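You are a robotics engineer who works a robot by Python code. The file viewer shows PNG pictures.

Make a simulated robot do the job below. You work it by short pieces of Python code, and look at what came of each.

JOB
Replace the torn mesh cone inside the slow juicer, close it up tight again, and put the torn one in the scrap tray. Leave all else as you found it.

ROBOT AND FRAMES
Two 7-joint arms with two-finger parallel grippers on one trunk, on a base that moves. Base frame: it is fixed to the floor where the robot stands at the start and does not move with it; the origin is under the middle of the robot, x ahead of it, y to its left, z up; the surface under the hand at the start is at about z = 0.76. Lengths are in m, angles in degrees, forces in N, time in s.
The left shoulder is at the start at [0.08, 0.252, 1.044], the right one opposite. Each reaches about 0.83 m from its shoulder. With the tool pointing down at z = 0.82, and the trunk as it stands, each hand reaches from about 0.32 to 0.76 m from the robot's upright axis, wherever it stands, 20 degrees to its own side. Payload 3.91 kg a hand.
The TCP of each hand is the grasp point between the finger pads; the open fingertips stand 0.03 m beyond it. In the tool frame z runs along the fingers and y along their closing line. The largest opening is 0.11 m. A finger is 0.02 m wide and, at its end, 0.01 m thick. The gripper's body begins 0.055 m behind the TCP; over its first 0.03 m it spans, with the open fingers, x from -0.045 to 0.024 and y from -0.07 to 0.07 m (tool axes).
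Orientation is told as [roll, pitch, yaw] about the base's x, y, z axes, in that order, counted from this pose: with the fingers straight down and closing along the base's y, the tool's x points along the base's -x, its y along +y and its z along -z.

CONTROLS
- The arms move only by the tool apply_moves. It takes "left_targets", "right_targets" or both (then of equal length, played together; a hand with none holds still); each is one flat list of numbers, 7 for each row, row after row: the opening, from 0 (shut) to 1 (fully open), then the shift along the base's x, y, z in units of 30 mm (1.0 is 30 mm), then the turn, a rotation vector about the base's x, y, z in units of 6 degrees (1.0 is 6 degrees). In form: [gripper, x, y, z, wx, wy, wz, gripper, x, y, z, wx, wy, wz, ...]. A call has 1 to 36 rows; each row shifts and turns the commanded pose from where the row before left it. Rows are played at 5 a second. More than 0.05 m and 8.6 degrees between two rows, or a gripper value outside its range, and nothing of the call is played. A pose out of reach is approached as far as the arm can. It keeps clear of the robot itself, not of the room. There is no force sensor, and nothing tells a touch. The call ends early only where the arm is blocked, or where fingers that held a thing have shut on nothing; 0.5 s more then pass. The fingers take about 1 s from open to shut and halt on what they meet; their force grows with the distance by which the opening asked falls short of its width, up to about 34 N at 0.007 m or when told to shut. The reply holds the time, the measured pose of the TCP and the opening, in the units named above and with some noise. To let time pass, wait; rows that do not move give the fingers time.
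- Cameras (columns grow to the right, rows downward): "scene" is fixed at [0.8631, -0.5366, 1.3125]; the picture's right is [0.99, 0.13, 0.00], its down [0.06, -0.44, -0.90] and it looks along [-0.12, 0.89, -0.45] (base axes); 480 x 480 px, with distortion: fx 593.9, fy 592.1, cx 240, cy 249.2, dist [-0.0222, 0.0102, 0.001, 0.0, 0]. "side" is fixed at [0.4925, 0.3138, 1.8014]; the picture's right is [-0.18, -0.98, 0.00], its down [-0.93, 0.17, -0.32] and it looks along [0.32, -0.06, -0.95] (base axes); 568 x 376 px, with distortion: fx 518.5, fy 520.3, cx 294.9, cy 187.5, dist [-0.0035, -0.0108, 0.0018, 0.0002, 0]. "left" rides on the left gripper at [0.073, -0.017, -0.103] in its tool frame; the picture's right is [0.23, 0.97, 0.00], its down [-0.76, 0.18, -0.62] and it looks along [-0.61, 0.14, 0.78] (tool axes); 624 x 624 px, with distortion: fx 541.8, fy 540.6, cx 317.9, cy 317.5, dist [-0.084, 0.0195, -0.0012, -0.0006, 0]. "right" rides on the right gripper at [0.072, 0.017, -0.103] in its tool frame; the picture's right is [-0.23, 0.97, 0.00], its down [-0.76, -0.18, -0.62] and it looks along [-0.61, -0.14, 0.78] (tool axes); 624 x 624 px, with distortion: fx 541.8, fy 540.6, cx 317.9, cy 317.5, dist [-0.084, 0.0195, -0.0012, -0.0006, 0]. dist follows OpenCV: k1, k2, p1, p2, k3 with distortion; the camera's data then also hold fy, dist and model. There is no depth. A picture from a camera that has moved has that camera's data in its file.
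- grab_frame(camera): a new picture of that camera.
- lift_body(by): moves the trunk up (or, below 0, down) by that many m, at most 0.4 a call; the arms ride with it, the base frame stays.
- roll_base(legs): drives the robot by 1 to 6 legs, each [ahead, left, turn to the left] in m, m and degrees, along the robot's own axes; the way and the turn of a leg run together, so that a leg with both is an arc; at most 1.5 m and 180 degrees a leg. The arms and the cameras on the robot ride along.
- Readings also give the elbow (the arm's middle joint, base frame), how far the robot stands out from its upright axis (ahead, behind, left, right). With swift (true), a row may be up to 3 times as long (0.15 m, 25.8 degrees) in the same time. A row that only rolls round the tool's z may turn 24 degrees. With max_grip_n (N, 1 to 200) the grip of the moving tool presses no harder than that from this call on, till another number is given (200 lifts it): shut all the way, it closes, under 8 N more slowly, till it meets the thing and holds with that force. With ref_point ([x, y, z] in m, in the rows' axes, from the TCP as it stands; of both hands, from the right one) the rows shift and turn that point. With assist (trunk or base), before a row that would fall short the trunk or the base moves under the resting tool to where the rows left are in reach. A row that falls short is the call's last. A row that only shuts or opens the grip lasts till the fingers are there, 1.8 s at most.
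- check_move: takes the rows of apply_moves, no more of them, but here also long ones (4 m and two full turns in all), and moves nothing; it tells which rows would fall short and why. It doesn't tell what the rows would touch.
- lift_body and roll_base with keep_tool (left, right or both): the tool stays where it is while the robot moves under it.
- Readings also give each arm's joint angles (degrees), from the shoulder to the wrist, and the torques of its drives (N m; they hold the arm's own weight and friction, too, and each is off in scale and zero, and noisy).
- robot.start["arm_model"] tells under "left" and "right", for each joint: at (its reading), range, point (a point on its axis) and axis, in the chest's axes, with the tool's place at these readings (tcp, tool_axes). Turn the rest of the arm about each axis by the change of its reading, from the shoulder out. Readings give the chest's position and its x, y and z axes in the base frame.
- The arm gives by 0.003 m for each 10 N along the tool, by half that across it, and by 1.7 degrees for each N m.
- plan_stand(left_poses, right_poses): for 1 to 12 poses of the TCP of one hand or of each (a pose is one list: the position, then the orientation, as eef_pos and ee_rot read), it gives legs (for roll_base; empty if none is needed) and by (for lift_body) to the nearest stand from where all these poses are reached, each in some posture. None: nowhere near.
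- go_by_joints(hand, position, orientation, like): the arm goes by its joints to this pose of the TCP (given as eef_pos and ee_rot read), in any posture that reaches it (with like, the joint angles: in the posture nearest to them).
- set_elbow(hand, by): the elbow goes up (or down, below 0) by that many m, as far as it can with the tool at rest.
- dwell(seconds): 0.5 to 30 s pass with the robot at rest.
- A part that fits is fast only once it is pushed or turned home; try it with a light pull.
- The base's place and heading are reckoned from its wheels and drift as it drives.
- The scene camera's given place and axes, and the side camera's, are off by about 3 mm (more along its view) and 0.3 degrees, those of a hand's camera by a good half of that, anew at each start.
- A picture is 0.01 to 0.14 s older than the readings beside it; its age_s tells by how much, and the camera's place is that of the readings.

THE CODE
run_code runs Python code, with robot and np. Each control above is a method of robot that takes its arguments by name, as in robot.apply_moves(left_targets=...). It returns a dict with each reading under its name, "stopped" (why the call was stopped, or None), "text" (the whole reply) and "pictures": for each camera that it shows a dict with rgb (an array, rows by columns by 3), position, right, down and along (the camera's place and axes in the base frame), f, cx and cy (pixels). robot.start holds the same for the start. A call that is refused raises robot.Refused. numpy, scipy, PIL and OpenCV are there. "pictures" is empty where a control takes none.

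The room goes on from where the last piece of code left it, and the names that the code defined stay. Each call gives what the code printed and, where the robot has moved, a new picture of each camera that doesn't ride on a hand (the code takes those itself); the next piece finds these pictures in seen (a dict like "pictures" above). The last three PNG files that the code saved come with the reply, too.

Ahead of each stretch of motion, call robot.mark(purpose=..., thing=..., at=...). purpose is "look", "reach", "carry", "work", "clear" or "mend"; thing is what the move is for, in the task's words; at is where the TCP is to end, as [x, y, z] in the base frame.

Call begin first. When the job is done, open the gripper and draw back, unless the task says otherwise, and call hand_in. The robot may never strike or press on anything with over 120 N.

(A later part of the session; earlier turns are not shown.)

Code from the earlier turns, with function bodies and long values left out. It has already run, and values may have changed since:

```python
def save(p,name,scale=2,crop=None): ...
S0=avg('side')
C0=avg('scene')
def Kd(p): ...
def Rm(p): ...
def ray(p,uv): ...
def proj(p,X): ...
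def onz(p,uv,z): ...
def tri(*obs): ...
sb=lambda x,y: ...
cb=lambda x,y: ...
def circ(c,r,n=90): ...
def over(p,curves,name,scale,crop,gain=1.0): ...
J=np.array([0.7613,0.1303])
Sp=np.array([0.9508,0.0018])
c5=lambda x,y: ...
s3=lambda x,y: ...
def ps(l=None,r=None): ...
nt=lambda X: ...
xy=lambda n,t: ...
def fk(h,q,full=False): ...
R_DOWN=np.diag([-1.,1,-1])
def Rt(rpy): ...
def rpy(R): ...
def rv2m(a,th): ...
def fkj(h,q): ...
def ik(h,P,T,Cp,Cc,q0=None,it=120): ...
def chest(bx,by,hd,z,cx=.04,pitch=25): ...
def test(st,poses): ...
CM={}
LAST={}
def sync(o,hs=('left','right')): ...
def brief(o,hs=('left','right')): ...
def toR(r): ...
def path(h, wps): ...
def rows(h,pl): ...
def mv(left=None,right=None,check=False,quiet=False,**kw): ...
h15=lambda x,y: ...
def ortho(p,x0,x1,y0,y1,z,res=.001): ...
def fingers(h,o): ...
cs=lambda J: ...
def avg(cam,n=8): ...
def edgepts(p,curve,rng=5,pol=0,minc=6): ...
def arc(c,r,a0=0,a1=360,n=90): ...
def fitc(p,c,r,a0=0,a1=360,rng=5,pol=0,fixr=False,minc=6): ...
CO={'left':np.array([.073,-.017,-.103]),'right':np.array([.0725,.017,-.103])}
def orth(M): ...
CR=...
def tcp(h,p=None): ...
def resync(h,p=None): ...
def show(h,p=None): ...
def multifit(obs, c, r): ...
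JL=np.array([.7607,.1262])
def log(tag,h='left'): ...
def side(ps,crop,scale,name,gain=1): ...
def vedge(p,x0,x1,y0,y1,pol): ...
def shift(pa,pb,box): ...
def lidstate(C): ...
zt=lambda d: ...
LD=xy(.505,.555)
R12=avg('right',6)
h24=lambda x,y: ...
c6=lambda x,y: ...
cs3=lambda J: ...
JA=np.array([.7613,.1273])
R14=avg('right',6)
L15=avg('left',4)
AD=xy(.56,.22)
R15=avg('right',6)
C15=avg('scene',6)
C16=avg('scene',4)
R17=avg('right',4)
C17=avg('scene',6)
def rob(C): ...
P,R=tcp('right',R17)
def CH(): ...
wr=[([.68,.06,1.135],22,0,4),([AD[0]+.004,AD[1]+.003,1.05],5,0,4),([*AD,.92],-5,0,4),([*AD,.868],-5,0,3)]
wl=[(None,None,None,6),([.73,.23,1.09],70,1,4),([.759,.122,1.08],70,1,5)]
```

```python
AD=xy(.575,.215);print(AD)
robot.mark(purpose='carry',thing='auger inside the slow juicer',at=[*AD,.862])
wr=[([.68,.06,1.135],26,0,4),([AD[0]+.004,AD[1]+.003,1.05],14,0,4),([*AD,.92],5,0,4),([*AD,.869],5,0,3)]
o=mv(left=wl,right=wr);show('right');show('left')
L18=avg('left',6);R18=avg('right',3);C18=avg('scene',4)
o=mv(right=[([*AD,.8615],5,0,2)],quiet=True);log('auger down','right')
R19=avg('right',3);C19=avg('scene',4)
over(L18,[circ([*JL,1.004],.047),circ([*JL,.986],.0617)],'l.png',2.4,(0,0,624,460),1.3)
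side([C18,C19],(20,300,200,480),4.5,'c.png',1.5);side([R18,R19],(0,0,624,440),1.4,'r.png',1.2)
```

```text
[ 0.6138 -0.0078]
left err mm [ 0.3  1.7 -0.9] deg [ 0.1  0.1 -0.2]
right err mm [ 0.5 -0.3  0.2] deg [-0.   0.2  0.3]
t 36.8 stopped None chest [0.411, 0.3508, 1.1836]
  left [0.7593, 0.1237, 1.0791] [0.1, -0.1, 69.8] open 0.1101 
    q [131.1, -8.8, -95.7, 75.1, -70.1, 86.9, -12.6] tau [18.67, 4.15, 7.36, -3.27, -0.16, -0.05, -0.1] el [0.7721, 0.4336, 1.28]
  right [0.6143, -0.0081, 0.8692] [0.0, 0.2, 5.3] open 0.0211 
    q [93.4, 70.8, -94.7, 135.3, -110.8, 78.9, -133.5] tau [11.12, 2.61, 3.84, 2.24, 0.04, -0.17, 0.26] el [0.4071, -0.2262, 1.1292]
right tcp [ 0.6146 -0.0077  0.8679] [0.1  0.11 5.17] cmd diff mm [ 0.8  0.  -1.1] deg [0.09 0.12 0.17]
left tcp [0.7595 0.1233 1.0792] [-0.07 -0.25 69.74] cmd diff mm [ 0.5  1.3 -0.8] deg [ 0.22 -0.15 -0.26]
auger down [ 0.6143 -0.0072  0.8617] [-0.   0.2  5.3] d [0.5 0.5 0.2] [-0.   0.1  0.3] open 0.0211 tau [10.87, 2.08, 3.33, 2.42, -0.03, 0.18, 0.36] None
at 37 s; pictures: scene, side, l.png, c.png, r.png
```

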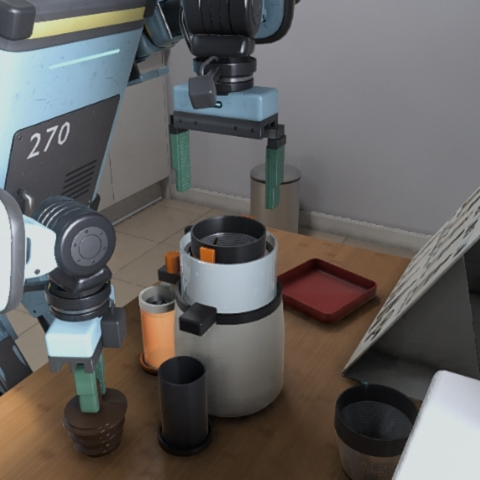

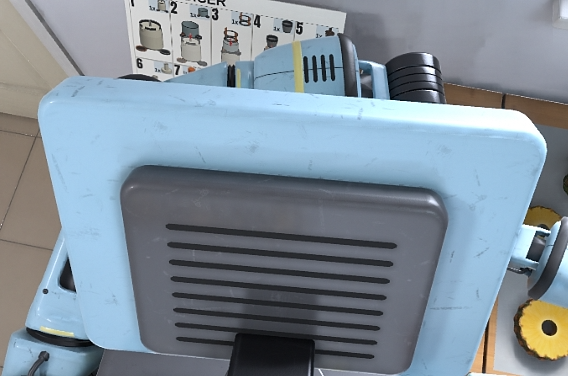

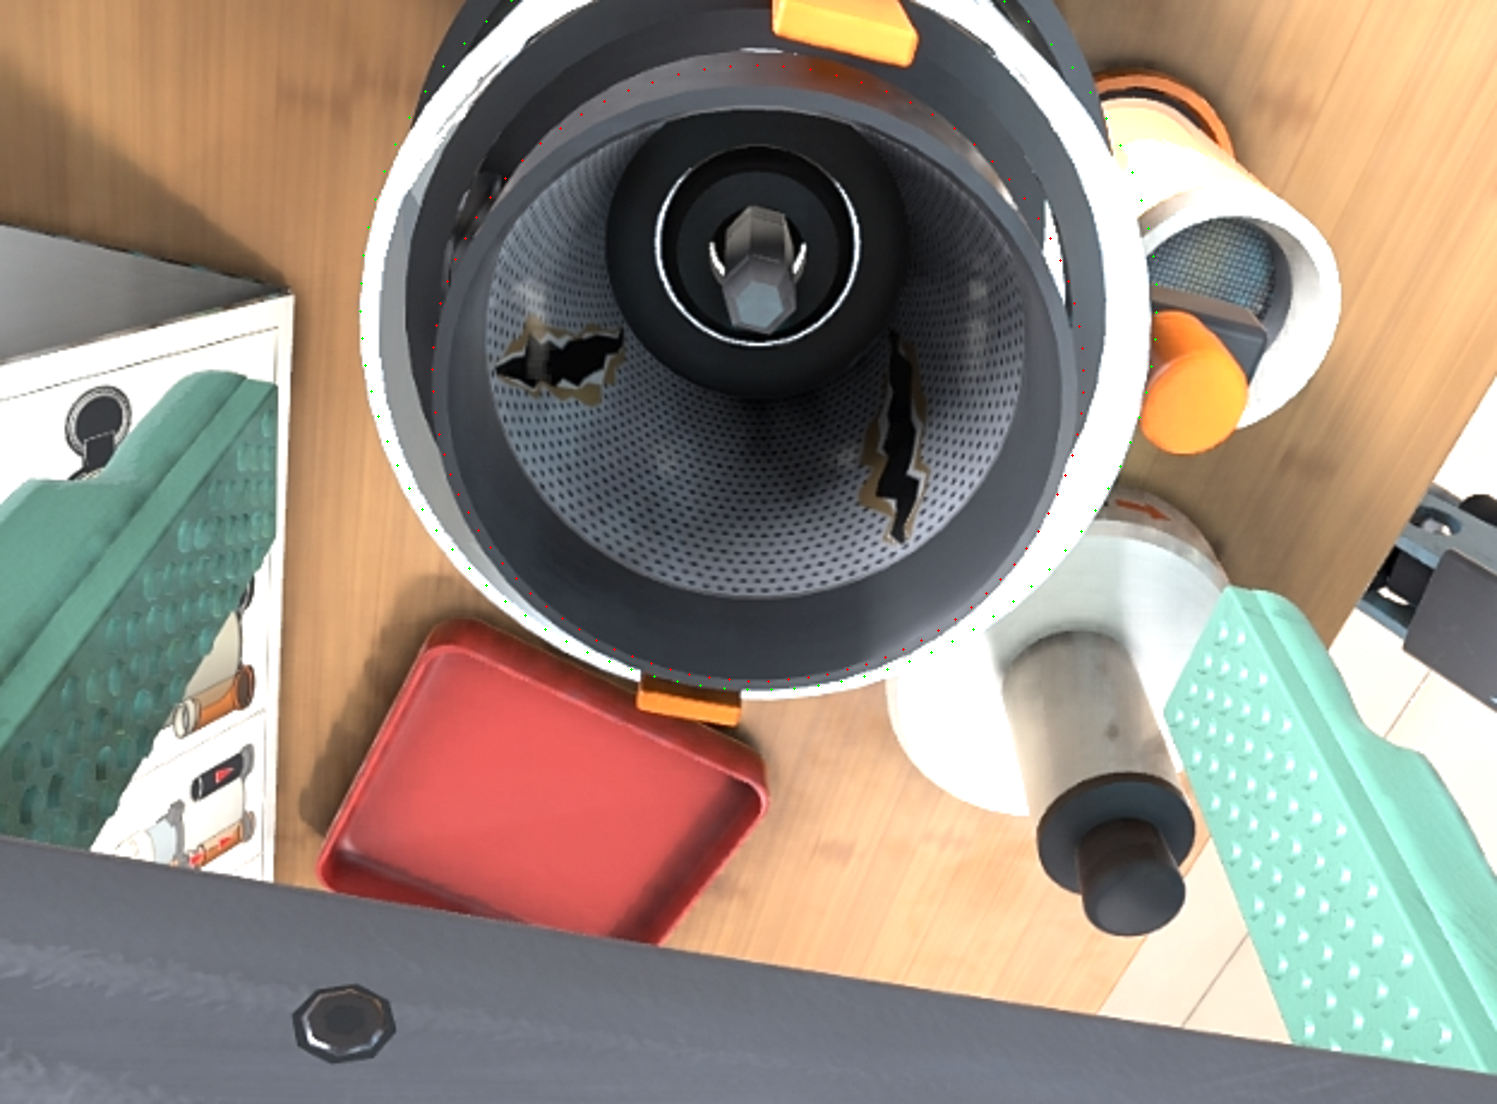

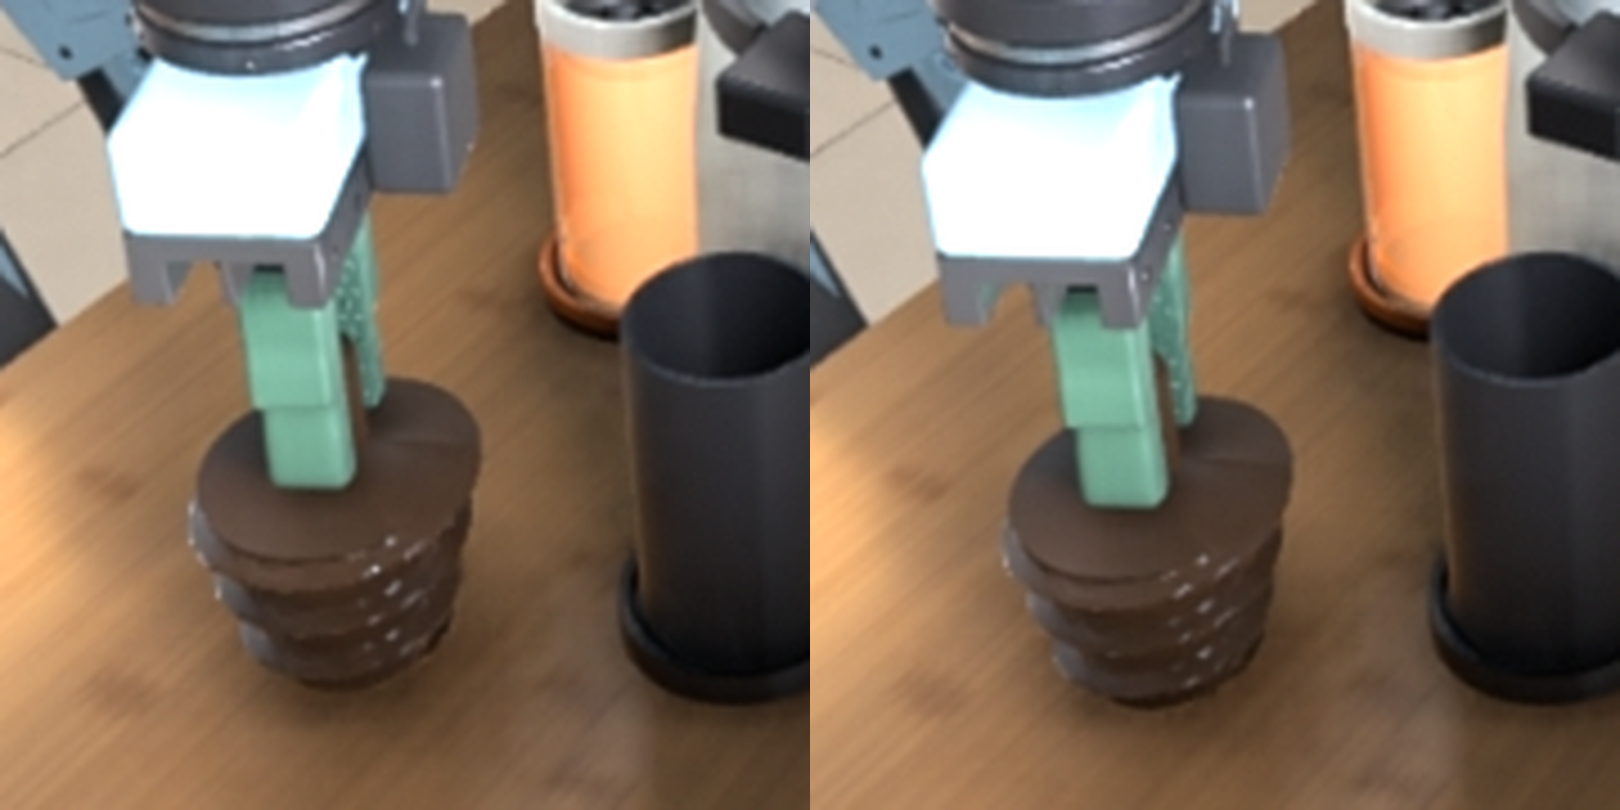

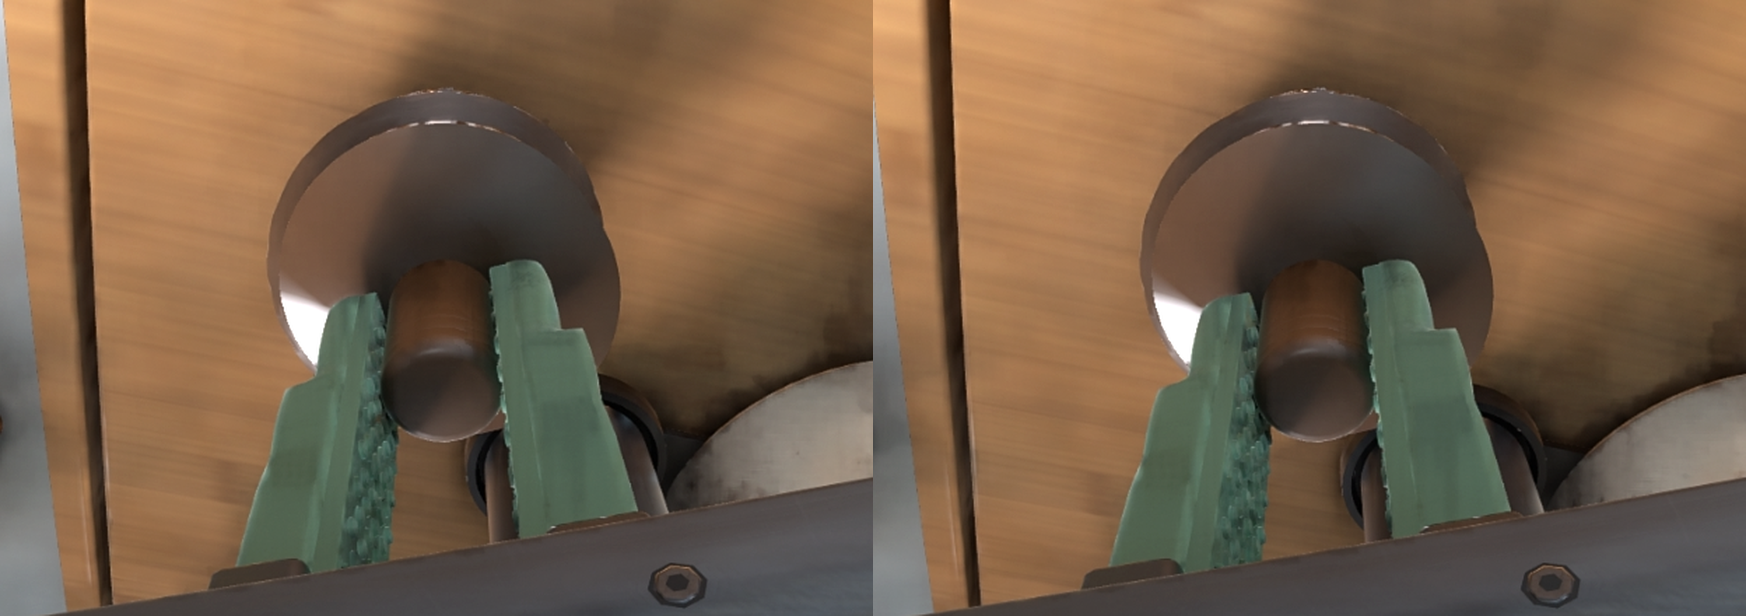

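```python
o=mv(right=[([*AD,.860],5,0,1)],quiet=True);log('auger down','right')
R20=avg('right',4);C20=avg('scene',4);print(shift(C19,C20,(70,400,130,460)))
print('L ring',fitc(L18,[.7615,.1285,1.004],.046,-20,170,pol=1,rng=5))
print('L ring2',fitc(L18,[.7615,.1285,1.002],.046,-20,170,pol=1,rng=5))
print('R ring',multifit([(R12,-40,110,1),(R14,-10,60,1),(R15,-80,0,1),(R15,70,130,1)],[*JA,1.004],.046))
print('R ring',fitc(R15,[*JA,1.004],.046,-60,110,pol=1,rng=5))
print('shaft top',onz(L18,h24(759,303),.955))
Sp0=[.948,-.002,.843]
for p in(R12,R15,R17): print('spare',fitc(p,Sp0,.046,-120,40,pol=1,rng=7))
print('spare',multifit([(R12,-120,20,1),(R15,-40,50,1),(R17,-120,50,1)],Sp0,.046))
print('spare side',fitc(S0,[*Sp,.844],.046,-120,60,pol=1,rng=3),fitc(C0,[*Sp,.844],.046,30,190,pol=1,rng=3))
print('ring scene',fitc(C20,[*J,1.004],.046,10,190,pol=1,rng=3))
```

```text
auger down [ 0.6142 -0.0072  0.8617] [-0.1  0.1  5.3] d [0.4 0.6 1.7] [-0.1  0.1  0.3] open 0.0211 tau [9.39, 1.82, 3.04, 1.87, -0.21, -0.25, 0.33] None
[0.08 0.56]
L ring (array([0.7615, 0.1282, 1.004 ]), np.float64(0.0469), 79, np.float64(0.07))
L ring2 (array([0.7616, 0.1291, 1.002 ]), np.float64(0.0474), 79, np.float64(0.08))
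R ring (array([0.7621, 0.1268, 1.001 , 0.0473]), np.float64(0.11))
R ring (array([0.7604, 0.1261, 1.004 ]), np.float64(0.0462), 48, np.float64(0.08))
shaft top [0.7608 0.1264 0.955 ]
spare (array([ 0.9542, -0.0053,  0.843 ]), np.float64(0.047), 90, np.float64(0.14))
spare (array([ 0.9553, -0.0057,  0.843 ]), np.float64(0.0472), 29, np.float64(0.11))
spare (array([ 0.9536, -0.0073,  0.843 ]), np.float64(0.046), 90, np.float64(0.25))
spare (array([ 0.9491, -0.0035,  0.8491,  0.0466]), np.float64(0.26))
spare side (array([ 0.9532, -0.0006,  0.844 ]), np.float64(0.0468), 90, np.float64(0.52)) (array([0.9517, 0.0028, 0.844 ]), np.float64(0.048), 89, np.float64(0.51))
ring scene (array([0.7621, 0.1313, 1.004 ]), np.float64(0.0455), 90, np.float64(0.69))
at 38 s; pictures: scene, side
```

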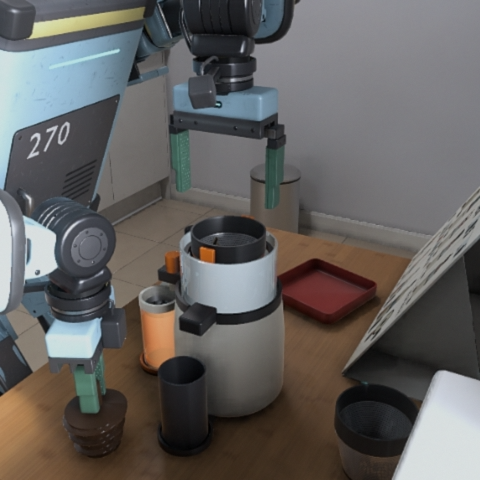

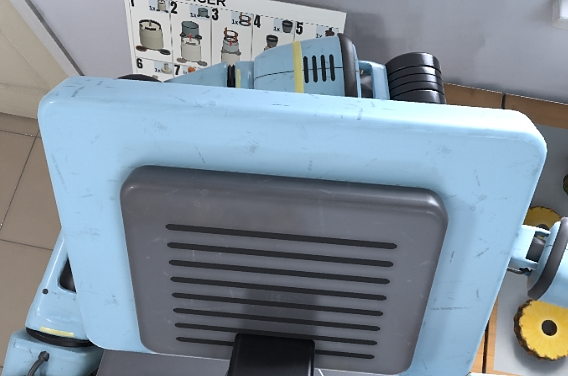

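```python
AUGPOSE=CM['right'];AUGT=tcp('right')
robot.mark(purpose='clear',thing='auger',at=[*AD,.95])
o=mv(right=[(None,None,.42,1)],quiet=True)
R21=avg('right',4);C21=avg('scene',4)
JC=np.array([.7610,.1266])
robot.mark(purpose='reach',thing='torn mesh cone',at=[*JC,1.020])
o=mv(left=[([*JC,1.055],70,1,2),([*JC,1.0205],70,1,3)],right=[([*AD,.91],5,.42,3),([AD[0]+.01,AD[1]-.02,.96],3,.6,2)]);show('left')
L22=avg('left',4);C22=avg('scene',6);R22=avg('right',3)
save(L22,'l.png',2,(0,0,624,460));side([C22],(40,160,300,470),4.5,'c.png',1.4)
```

```text
left err mm [-0.9  2.5  0. ] deg [ 0.   0.  -0.2]
right err mm [ 0.9  0.7 -0.9] deg [-0.1 -0.   0.1]
t 40.0 stopped None chest [0.4102, 0.3512, 1.1846]
  left [0.7601, 0.1291, 1.0205] [0.0, 0.0, 69.8] open 0.1101 
    q [126.7, -8.2, -100.8, 78.4, -73.5, 80.7, -11.1] tau [19.14, 3.49, 7.68, -2.99, -0.07, 0.03, -0.09] el [0.7788, 0.4324, 1.2506]
  right [0.6247, -0.0271, 0.9591] [-0.1, 0.0, 3.1] open 0.0659 
    q [102.6, 74.8, -85.3, 136.6, -95.4, 88.6, -136.4] tau [9.91, 0.82, 3.51, 1.01, -0.08, -0.02, 0.35] el [0.391, -0.2278, 1.1594]
left tcp [0.7612 0.1271 1.0212] [-0.13 -0.16 69.77] cmd diff mm [0.2 0.5 0.7] deg [ 0.11 -0.18 -0.23]
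at 40 s; pictures: scene, side, l.png, c.png
```

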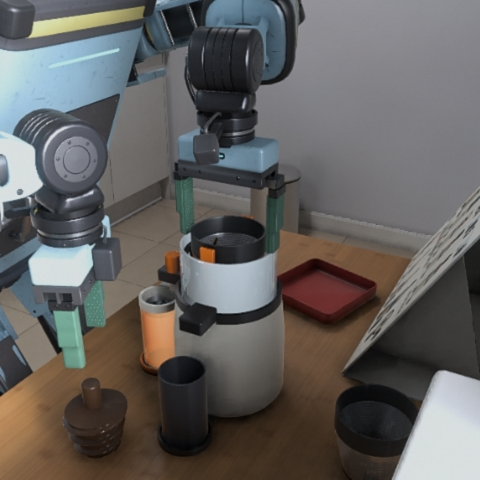

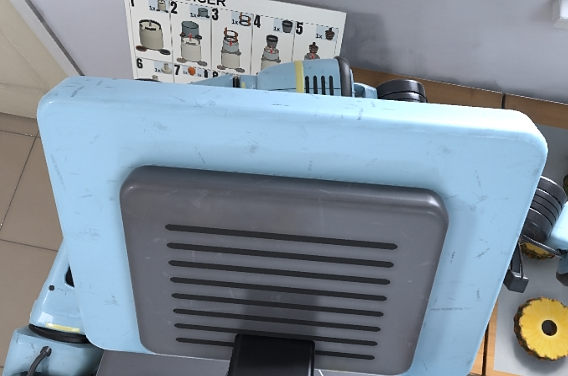

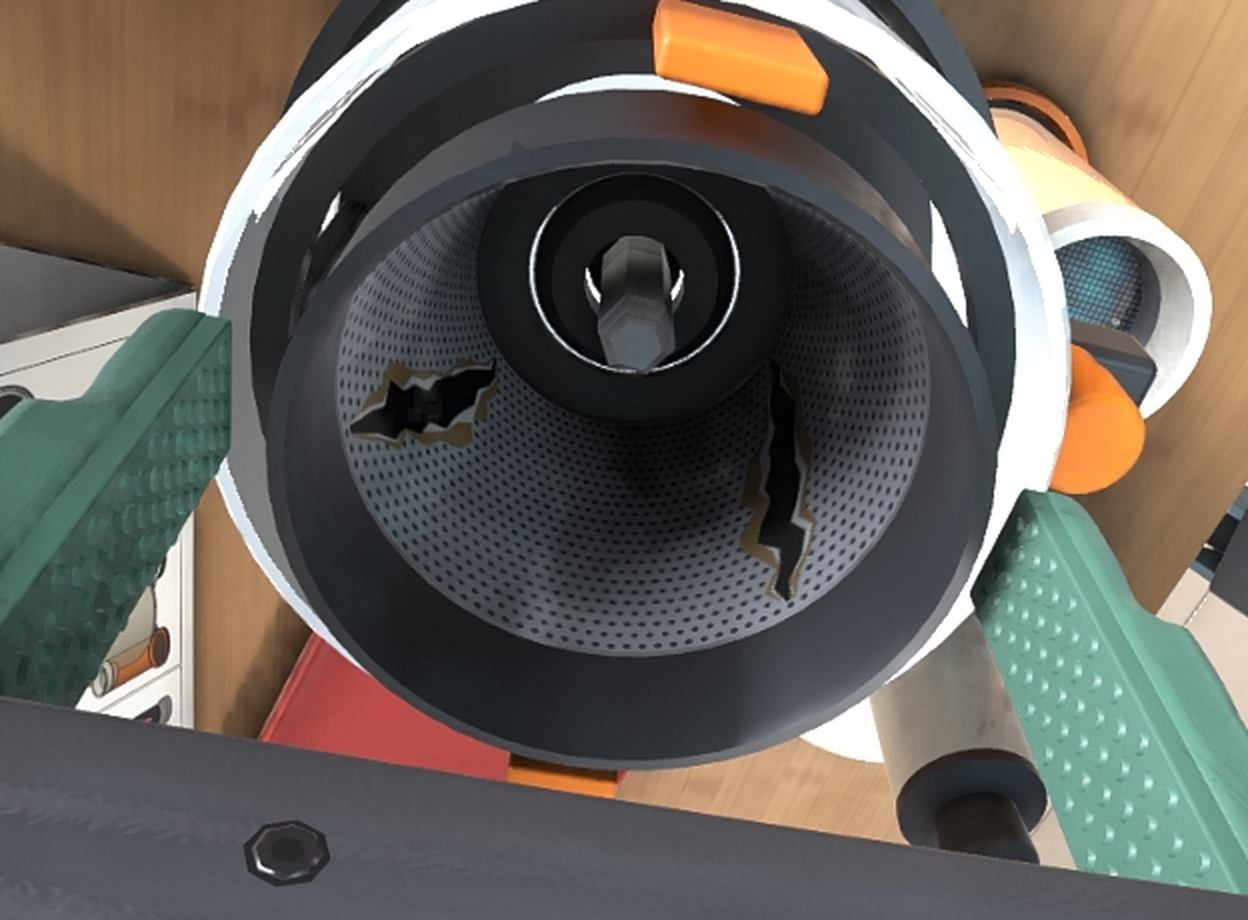

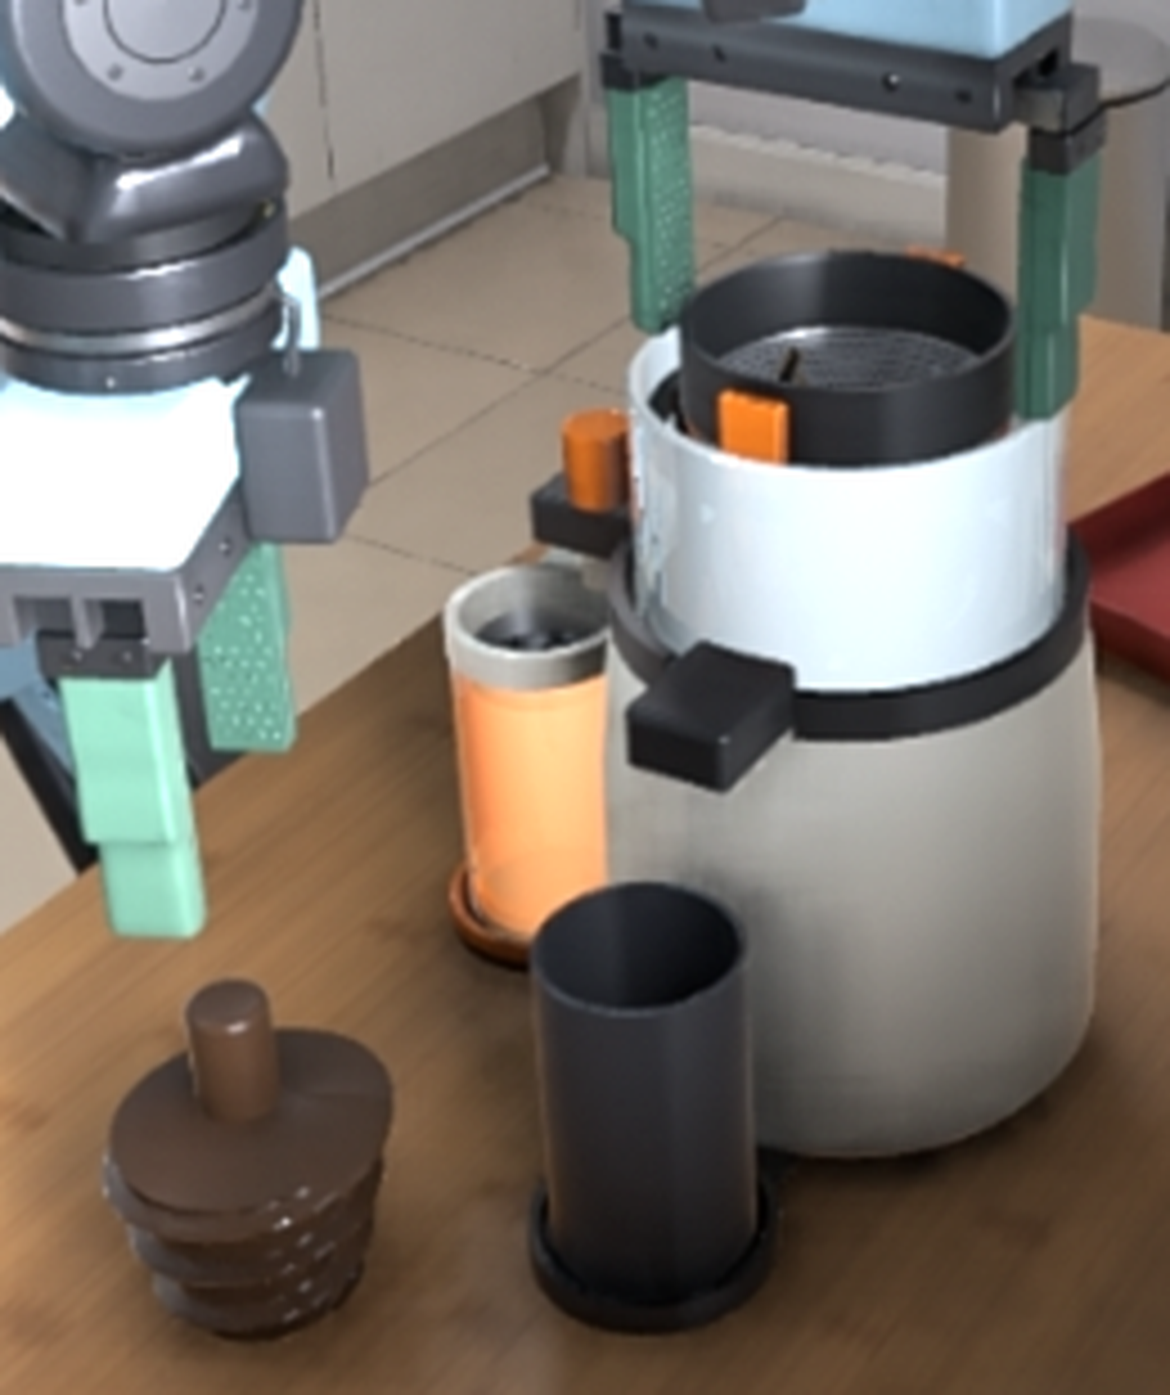

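```python
o=mv(left=[([*JC,1.0192],None,0,1)],quiet=True,max_grip_n=22);log('cone grip')
L23=avg('left',4);C23=avg('scene',4)
TR=np.array([.8885,.3950])
robot.mark(purpose='carry',thing='torn mesh cone',at=[*TR,.864])
o=mv(left=[([*JC,1.034],70,0,2)],quiet=True);log('cone up')
L24=avg('left',2);C24=avg('scene',4)
s1=shift(C23,C24,(176,314,204,334));s2=shift(C23,C24,(198,245,217,256));print(s1,s2)
if CM['left'][0][2]-tcp('left')[0][2]<.0025 and abs(s1[1])<1 and abs(s2[1])<1:
    o=mv(left=[([*JC,1.075],70,0,3),([*JC,1.13],70,0,3)],quiet=True);log('cone out')
L25=avg('left',4);C25=avg('scene',6)
side([C23,C24,C25],(165,110,295,330),4.5,'c.png',1.5);side([L23,L25],(0,0,624,440),1.4,'l.png',1.4)
```

```text
cone grip [0.7621 0.1284 1.0208] [-0.2 -0.1 69.7] d [1.1 1.8 1.6] [ 0.1 -0.2 -0.3] open 0.0942 tau [18.81, 3.4, 7.31, -2.89, -0.1, -0.07, -0.06] None
cone up [0.7609 0.1278 1.0353] [-0.1 -0.1 69.9] d [-0.1  1.2  1.3] [ 0.1 -0.2 -0.1] open 0.0939 tau [19.07, 3.74, 7.86, -2.87, -0.03, 0.03, -0.12] None
[0.04 0.05] [0.07 0.13]
cone out [0.7605 0.1277 1.1301] [-0.1 -0.1 69.8] d [-0.5  1.1  0.1] [ 0.1 -0.2 -0.2] open 0.0939 tau [18.93, 5.62, 7.34, -3.37, -0.06, 0.06, -0.13] None
at 43 s; pictures: scene, side, c.png, l.png
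```

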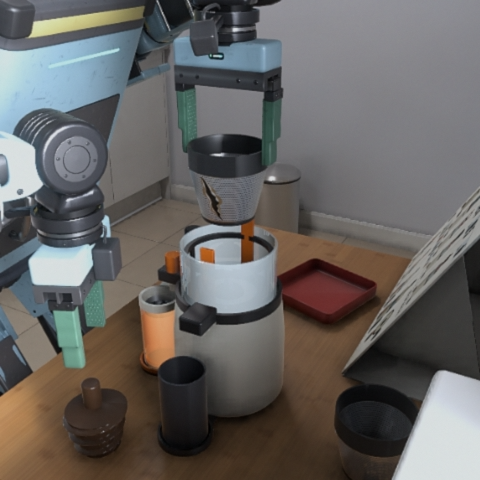

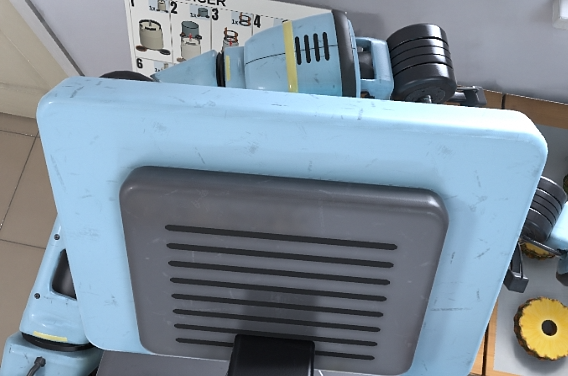

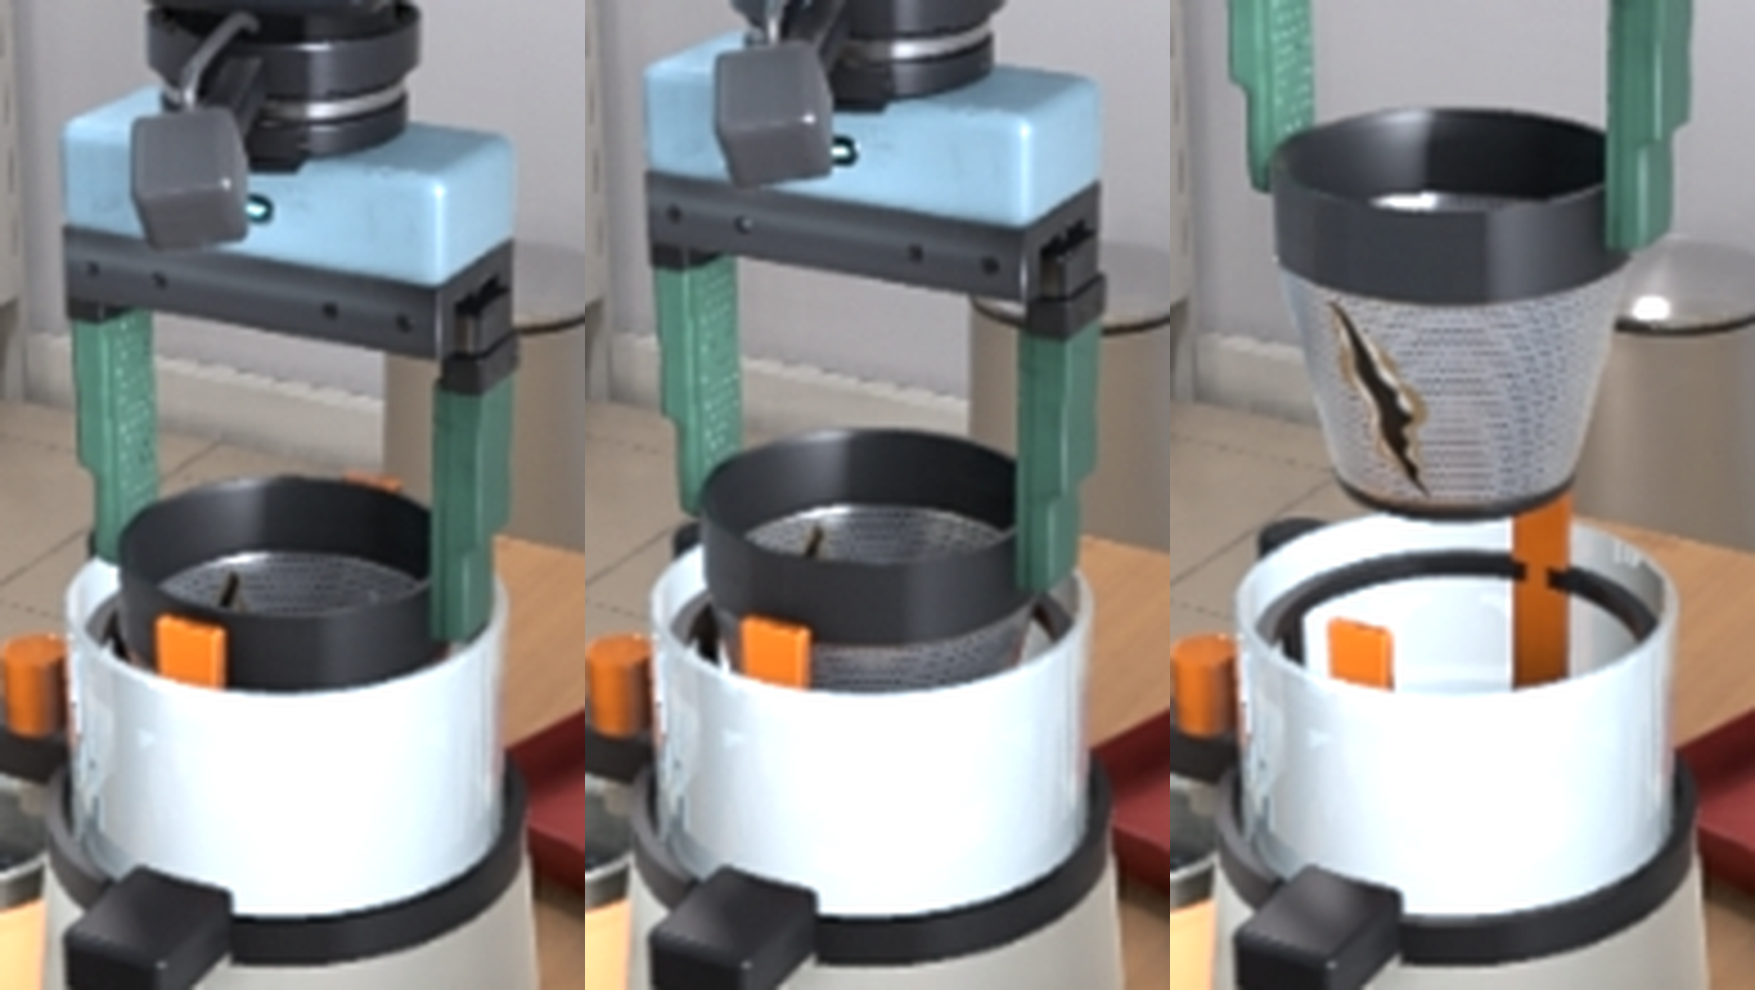

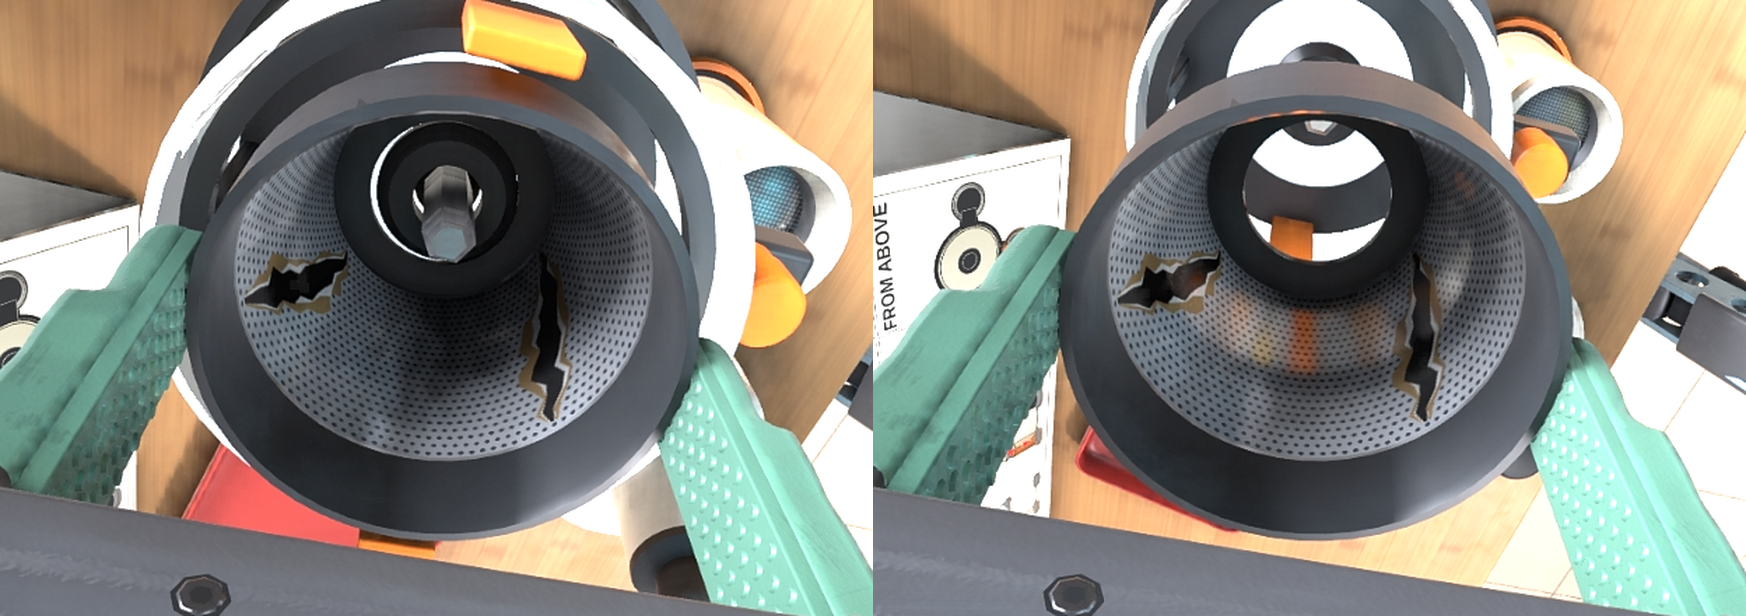

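```python
SR=np.array([.951,-.004])
wl=[([.815,.245,1.127],66,0,4),([TR[0]-.012,TR[1]-.025,1.05],60,0,4),([*TR,.93],55,0,4),([*TR,.871],55,0,4)]
wr=[([.69,-.07,.985],-2,.8,4),([.83,-.065,.98],-10,1,5),([.925,-.015,.945],-16,1,4),([SR[0]-.004,SR[1],.915],-18,1,3)]
mv(left=wl,right=wr,check=True)
o=mv(left=wl,right=wr);show('right');log('over tray')
L26=avg('left',3);R26=avg('right',6);C26=avg('scene',4)
over(R26,[circ([*SR,.844],.047)],'r.png',2.2,(0,0,624,460),1.3);save(L26,'l.png',1.5,(0,0,624,460));side([C26],(240,150,480,480),4,'c.png',1.4)
print('spare',fitc(R26,[*SR,.844],.047,-110,60,pol=1,rng=9))
```

```text
left 16 max step 0.04627565720545866 1.5000000000000089
right 16 max step 0.03286429505729946 1.6000000000000028
every row is in reach
left err mm [-0.8  1.1 -0.6] deg [ 0.5 -0.2 -0.2]
right err mm [-1.8 -2.5 -0.2] deg [-0.2  0.2 -0.1]
t 46.9 stopped None chest [0.4107, 0.3506, 1.1832]
  left [0.8877, 0.3961, 0.8704] [0.1, -0.5, 54.8] open 0.0939 
    q [112.3, 35.2, -109.4, 101.2, -94.5, 71.1, -43.3] tau [19.0, 0.68, 7.94, -0.22, -0.08, -0.07, -0.1] el [0.8172, 0.6781, 1.1635]
  right [0.9452, -0.0065, 0.9148] [-0.2, 0.1, -18.1] open 0.11 
    q [104.8, 21.0, -87.8, 53.5, -95.6, 85.3, -144.3] tau [23.81, 0.23, 3.51, 1.38, -0.06, -0.17, 0.25] el [0.6471, -0.063, 1.1325]
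right tcp [ 0.9463 -0.0052  0.9141] [ -0.16   0.1  -18.19] cmd diff mm [-0.7 -1.2 -0.9] deg [-0.12  0.15 -0.19]
over tray [0.8883 0.3961 0.8718] [-0.  -0.5 54.8] d [-0.2  1.1  0.8] [ 0.4 -0.3 -0.2] open 0.0939 tau [19.0, 0.68, 7.94, -0.22, -0.08, -0.07, -0.1] None
spare (array([ 0.9494, -0.006 ,  0.844 ]), np.float64(0.0478), 90, np.float64(0.09))
at 47 s; pictures: scene, side, r.png, l.png, c.png
```

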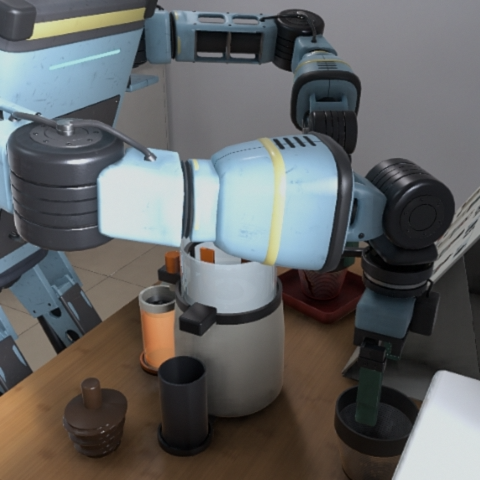

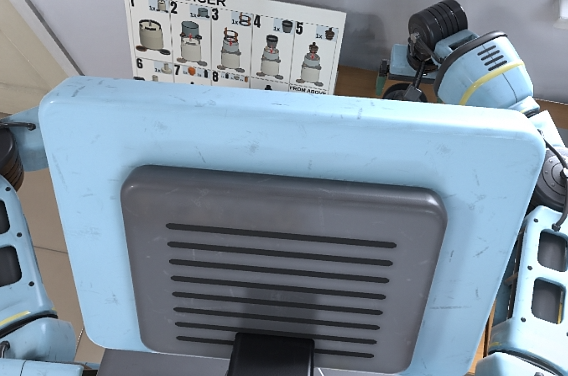

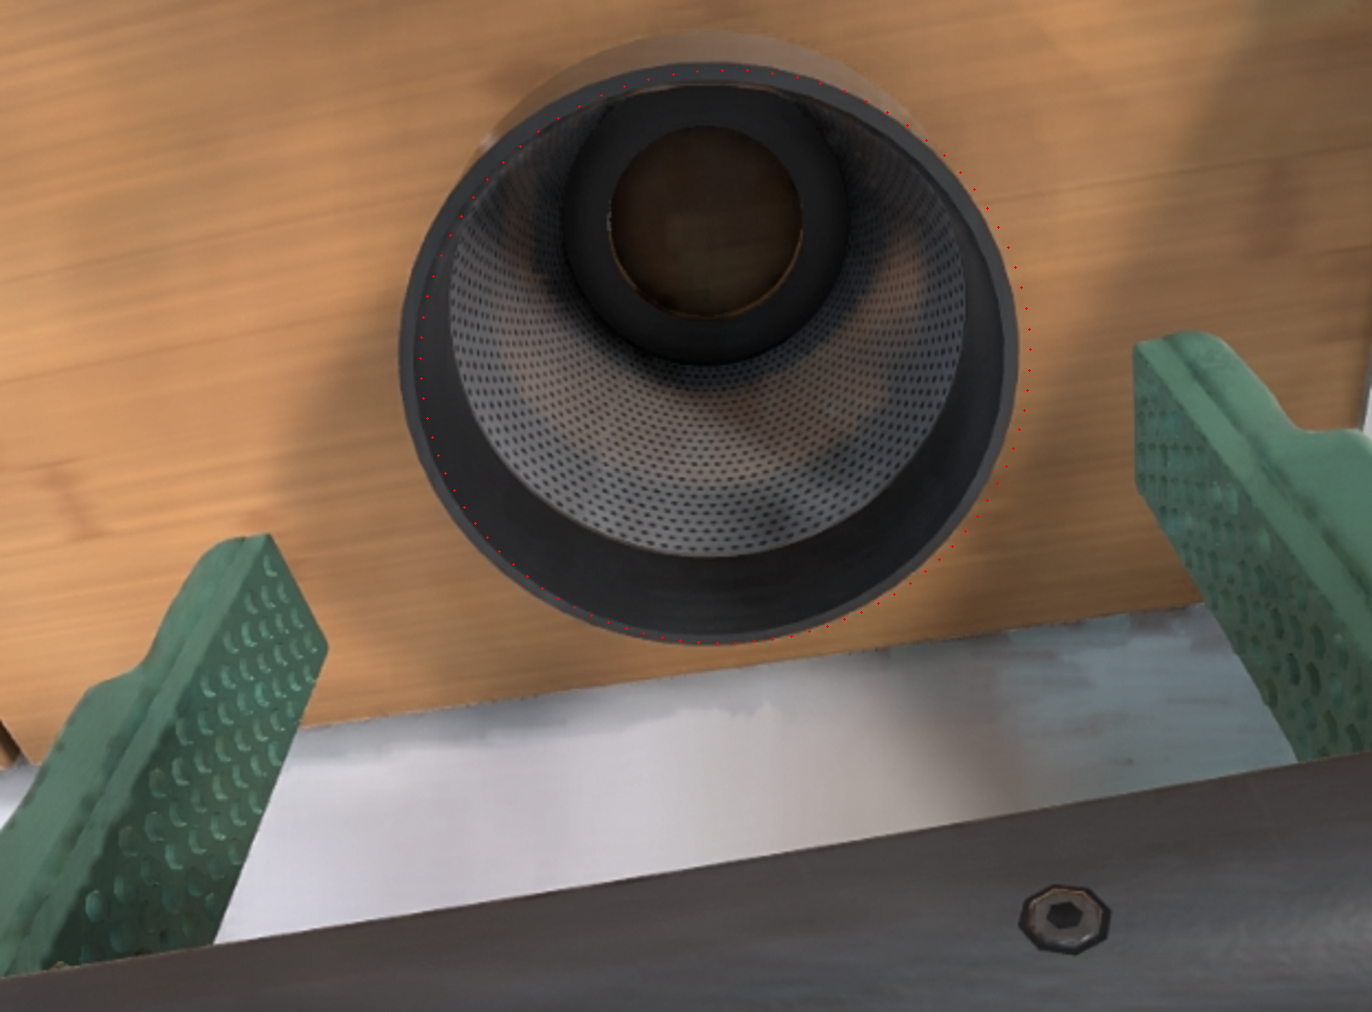

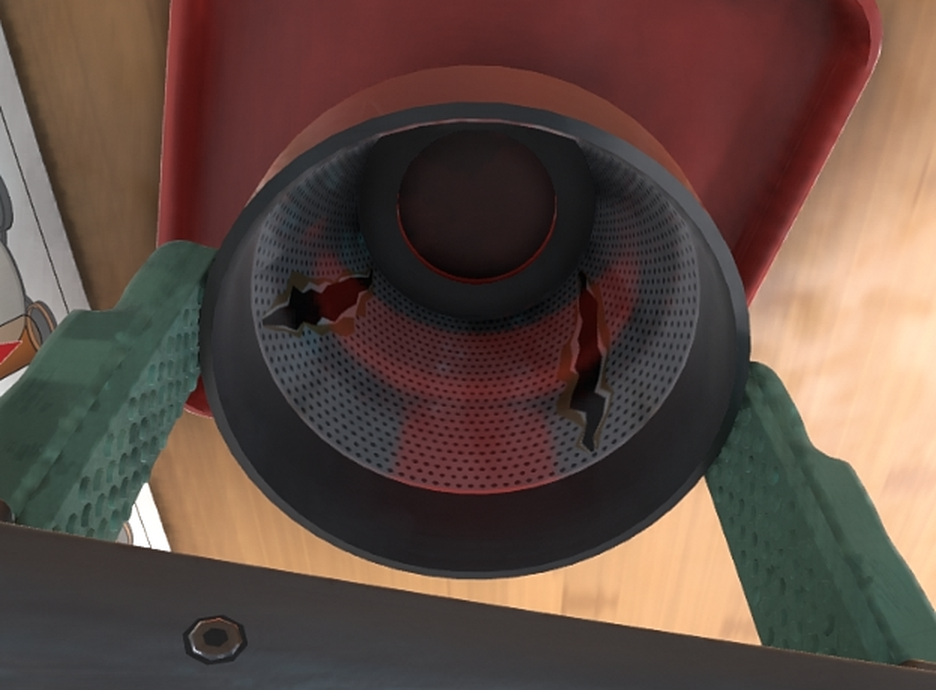

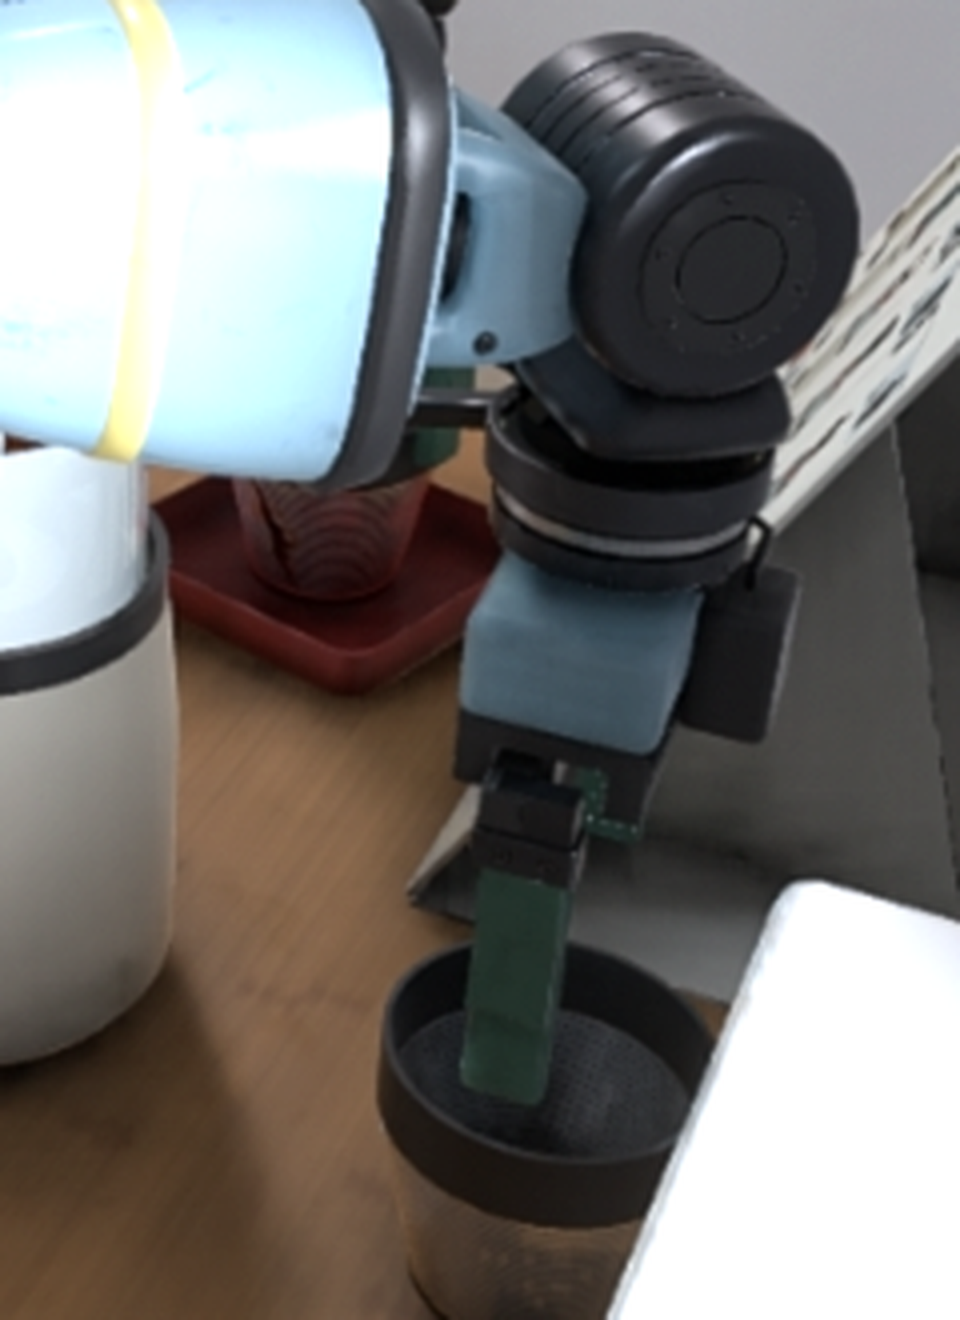

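```python
SR=np.array([.9490,-.0047])
o=mv(left=[([*TR,.8625],55,0,4)],right=[([*SR,.892],-18,1,2),([*SR,.8635],-18,1,2)],quiet=True);show('right');log('in tray')
L27=avg('left',3);R27=avg('right',6);C27=avg('scene',4)
print(shift(L26,L27,(160,160,260,240)))
side([L27,R27],(0,0,624,440),1.4,'l.png',1.2)
print('spare',fitc(R27,[*SR,.846],.047,-90,40,pol=1,rng=9))
def inhand(h,p,zt=.018,r=.047,a0=-60,a1=60,pol=1,rng=9,rtrue=.0472):
    P,R=tcp(h,p);q=dict(p);q['position']=R_DOWN@CO[h];M=CR[h]@R_DOWN.T;q['right'],q['down'],q['along']=M
    c,rr,n,e=fitc(q,[0,0,-zt],r,a0,a1,pol=pol,rng=rng);c2=q['position']+(c-q['position'])*rtrue/rr
    return (c2*1e3).round(1),rr,n,e
print('left in hand',inhand('left',L25,a0=-45,a1=75),inhand('left',L22,a0=-45,a1=75));print('right',inhand('right',R27,a0=-75,a1=45))
```

```text
right tcp [ 0.9483 -0.0068  0.8627] [ -0.04   0.07 -18.05] cmd diff mm [-0.7 -2.1 -0.8] deg [-0.01  0.08 -0.05]
in tray [0.8887 0.3978 0.8689] [-0.1 -0.1 54.7] d [0.2 2.8 6.4] [ 0.  -0.2 -0.3] open 0.0939 tau [13.8, -0.49, 4.26, -0.63, -0.32, -0.62, -0.11] None
[0.07 0.  ]
spare (array([ 0.9508, -0.0078,  0.846 ]), np.float64(0.0454), 87, np.float64(0.21))
left in hand (array([  9.1,   3.4, -25.3]), np.float64(0.0445), 80, np.float64(0.18)) (array([  1.6,  -0. , -17.7]), np.float64(0.0473), 77, np.float64(0.07))
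right (array([ -0. ,   1.4, -15.5]), np.float64(0.0482), 89, np.float64(0.07))
at 49 s; pictures: scene, side, l.png
```

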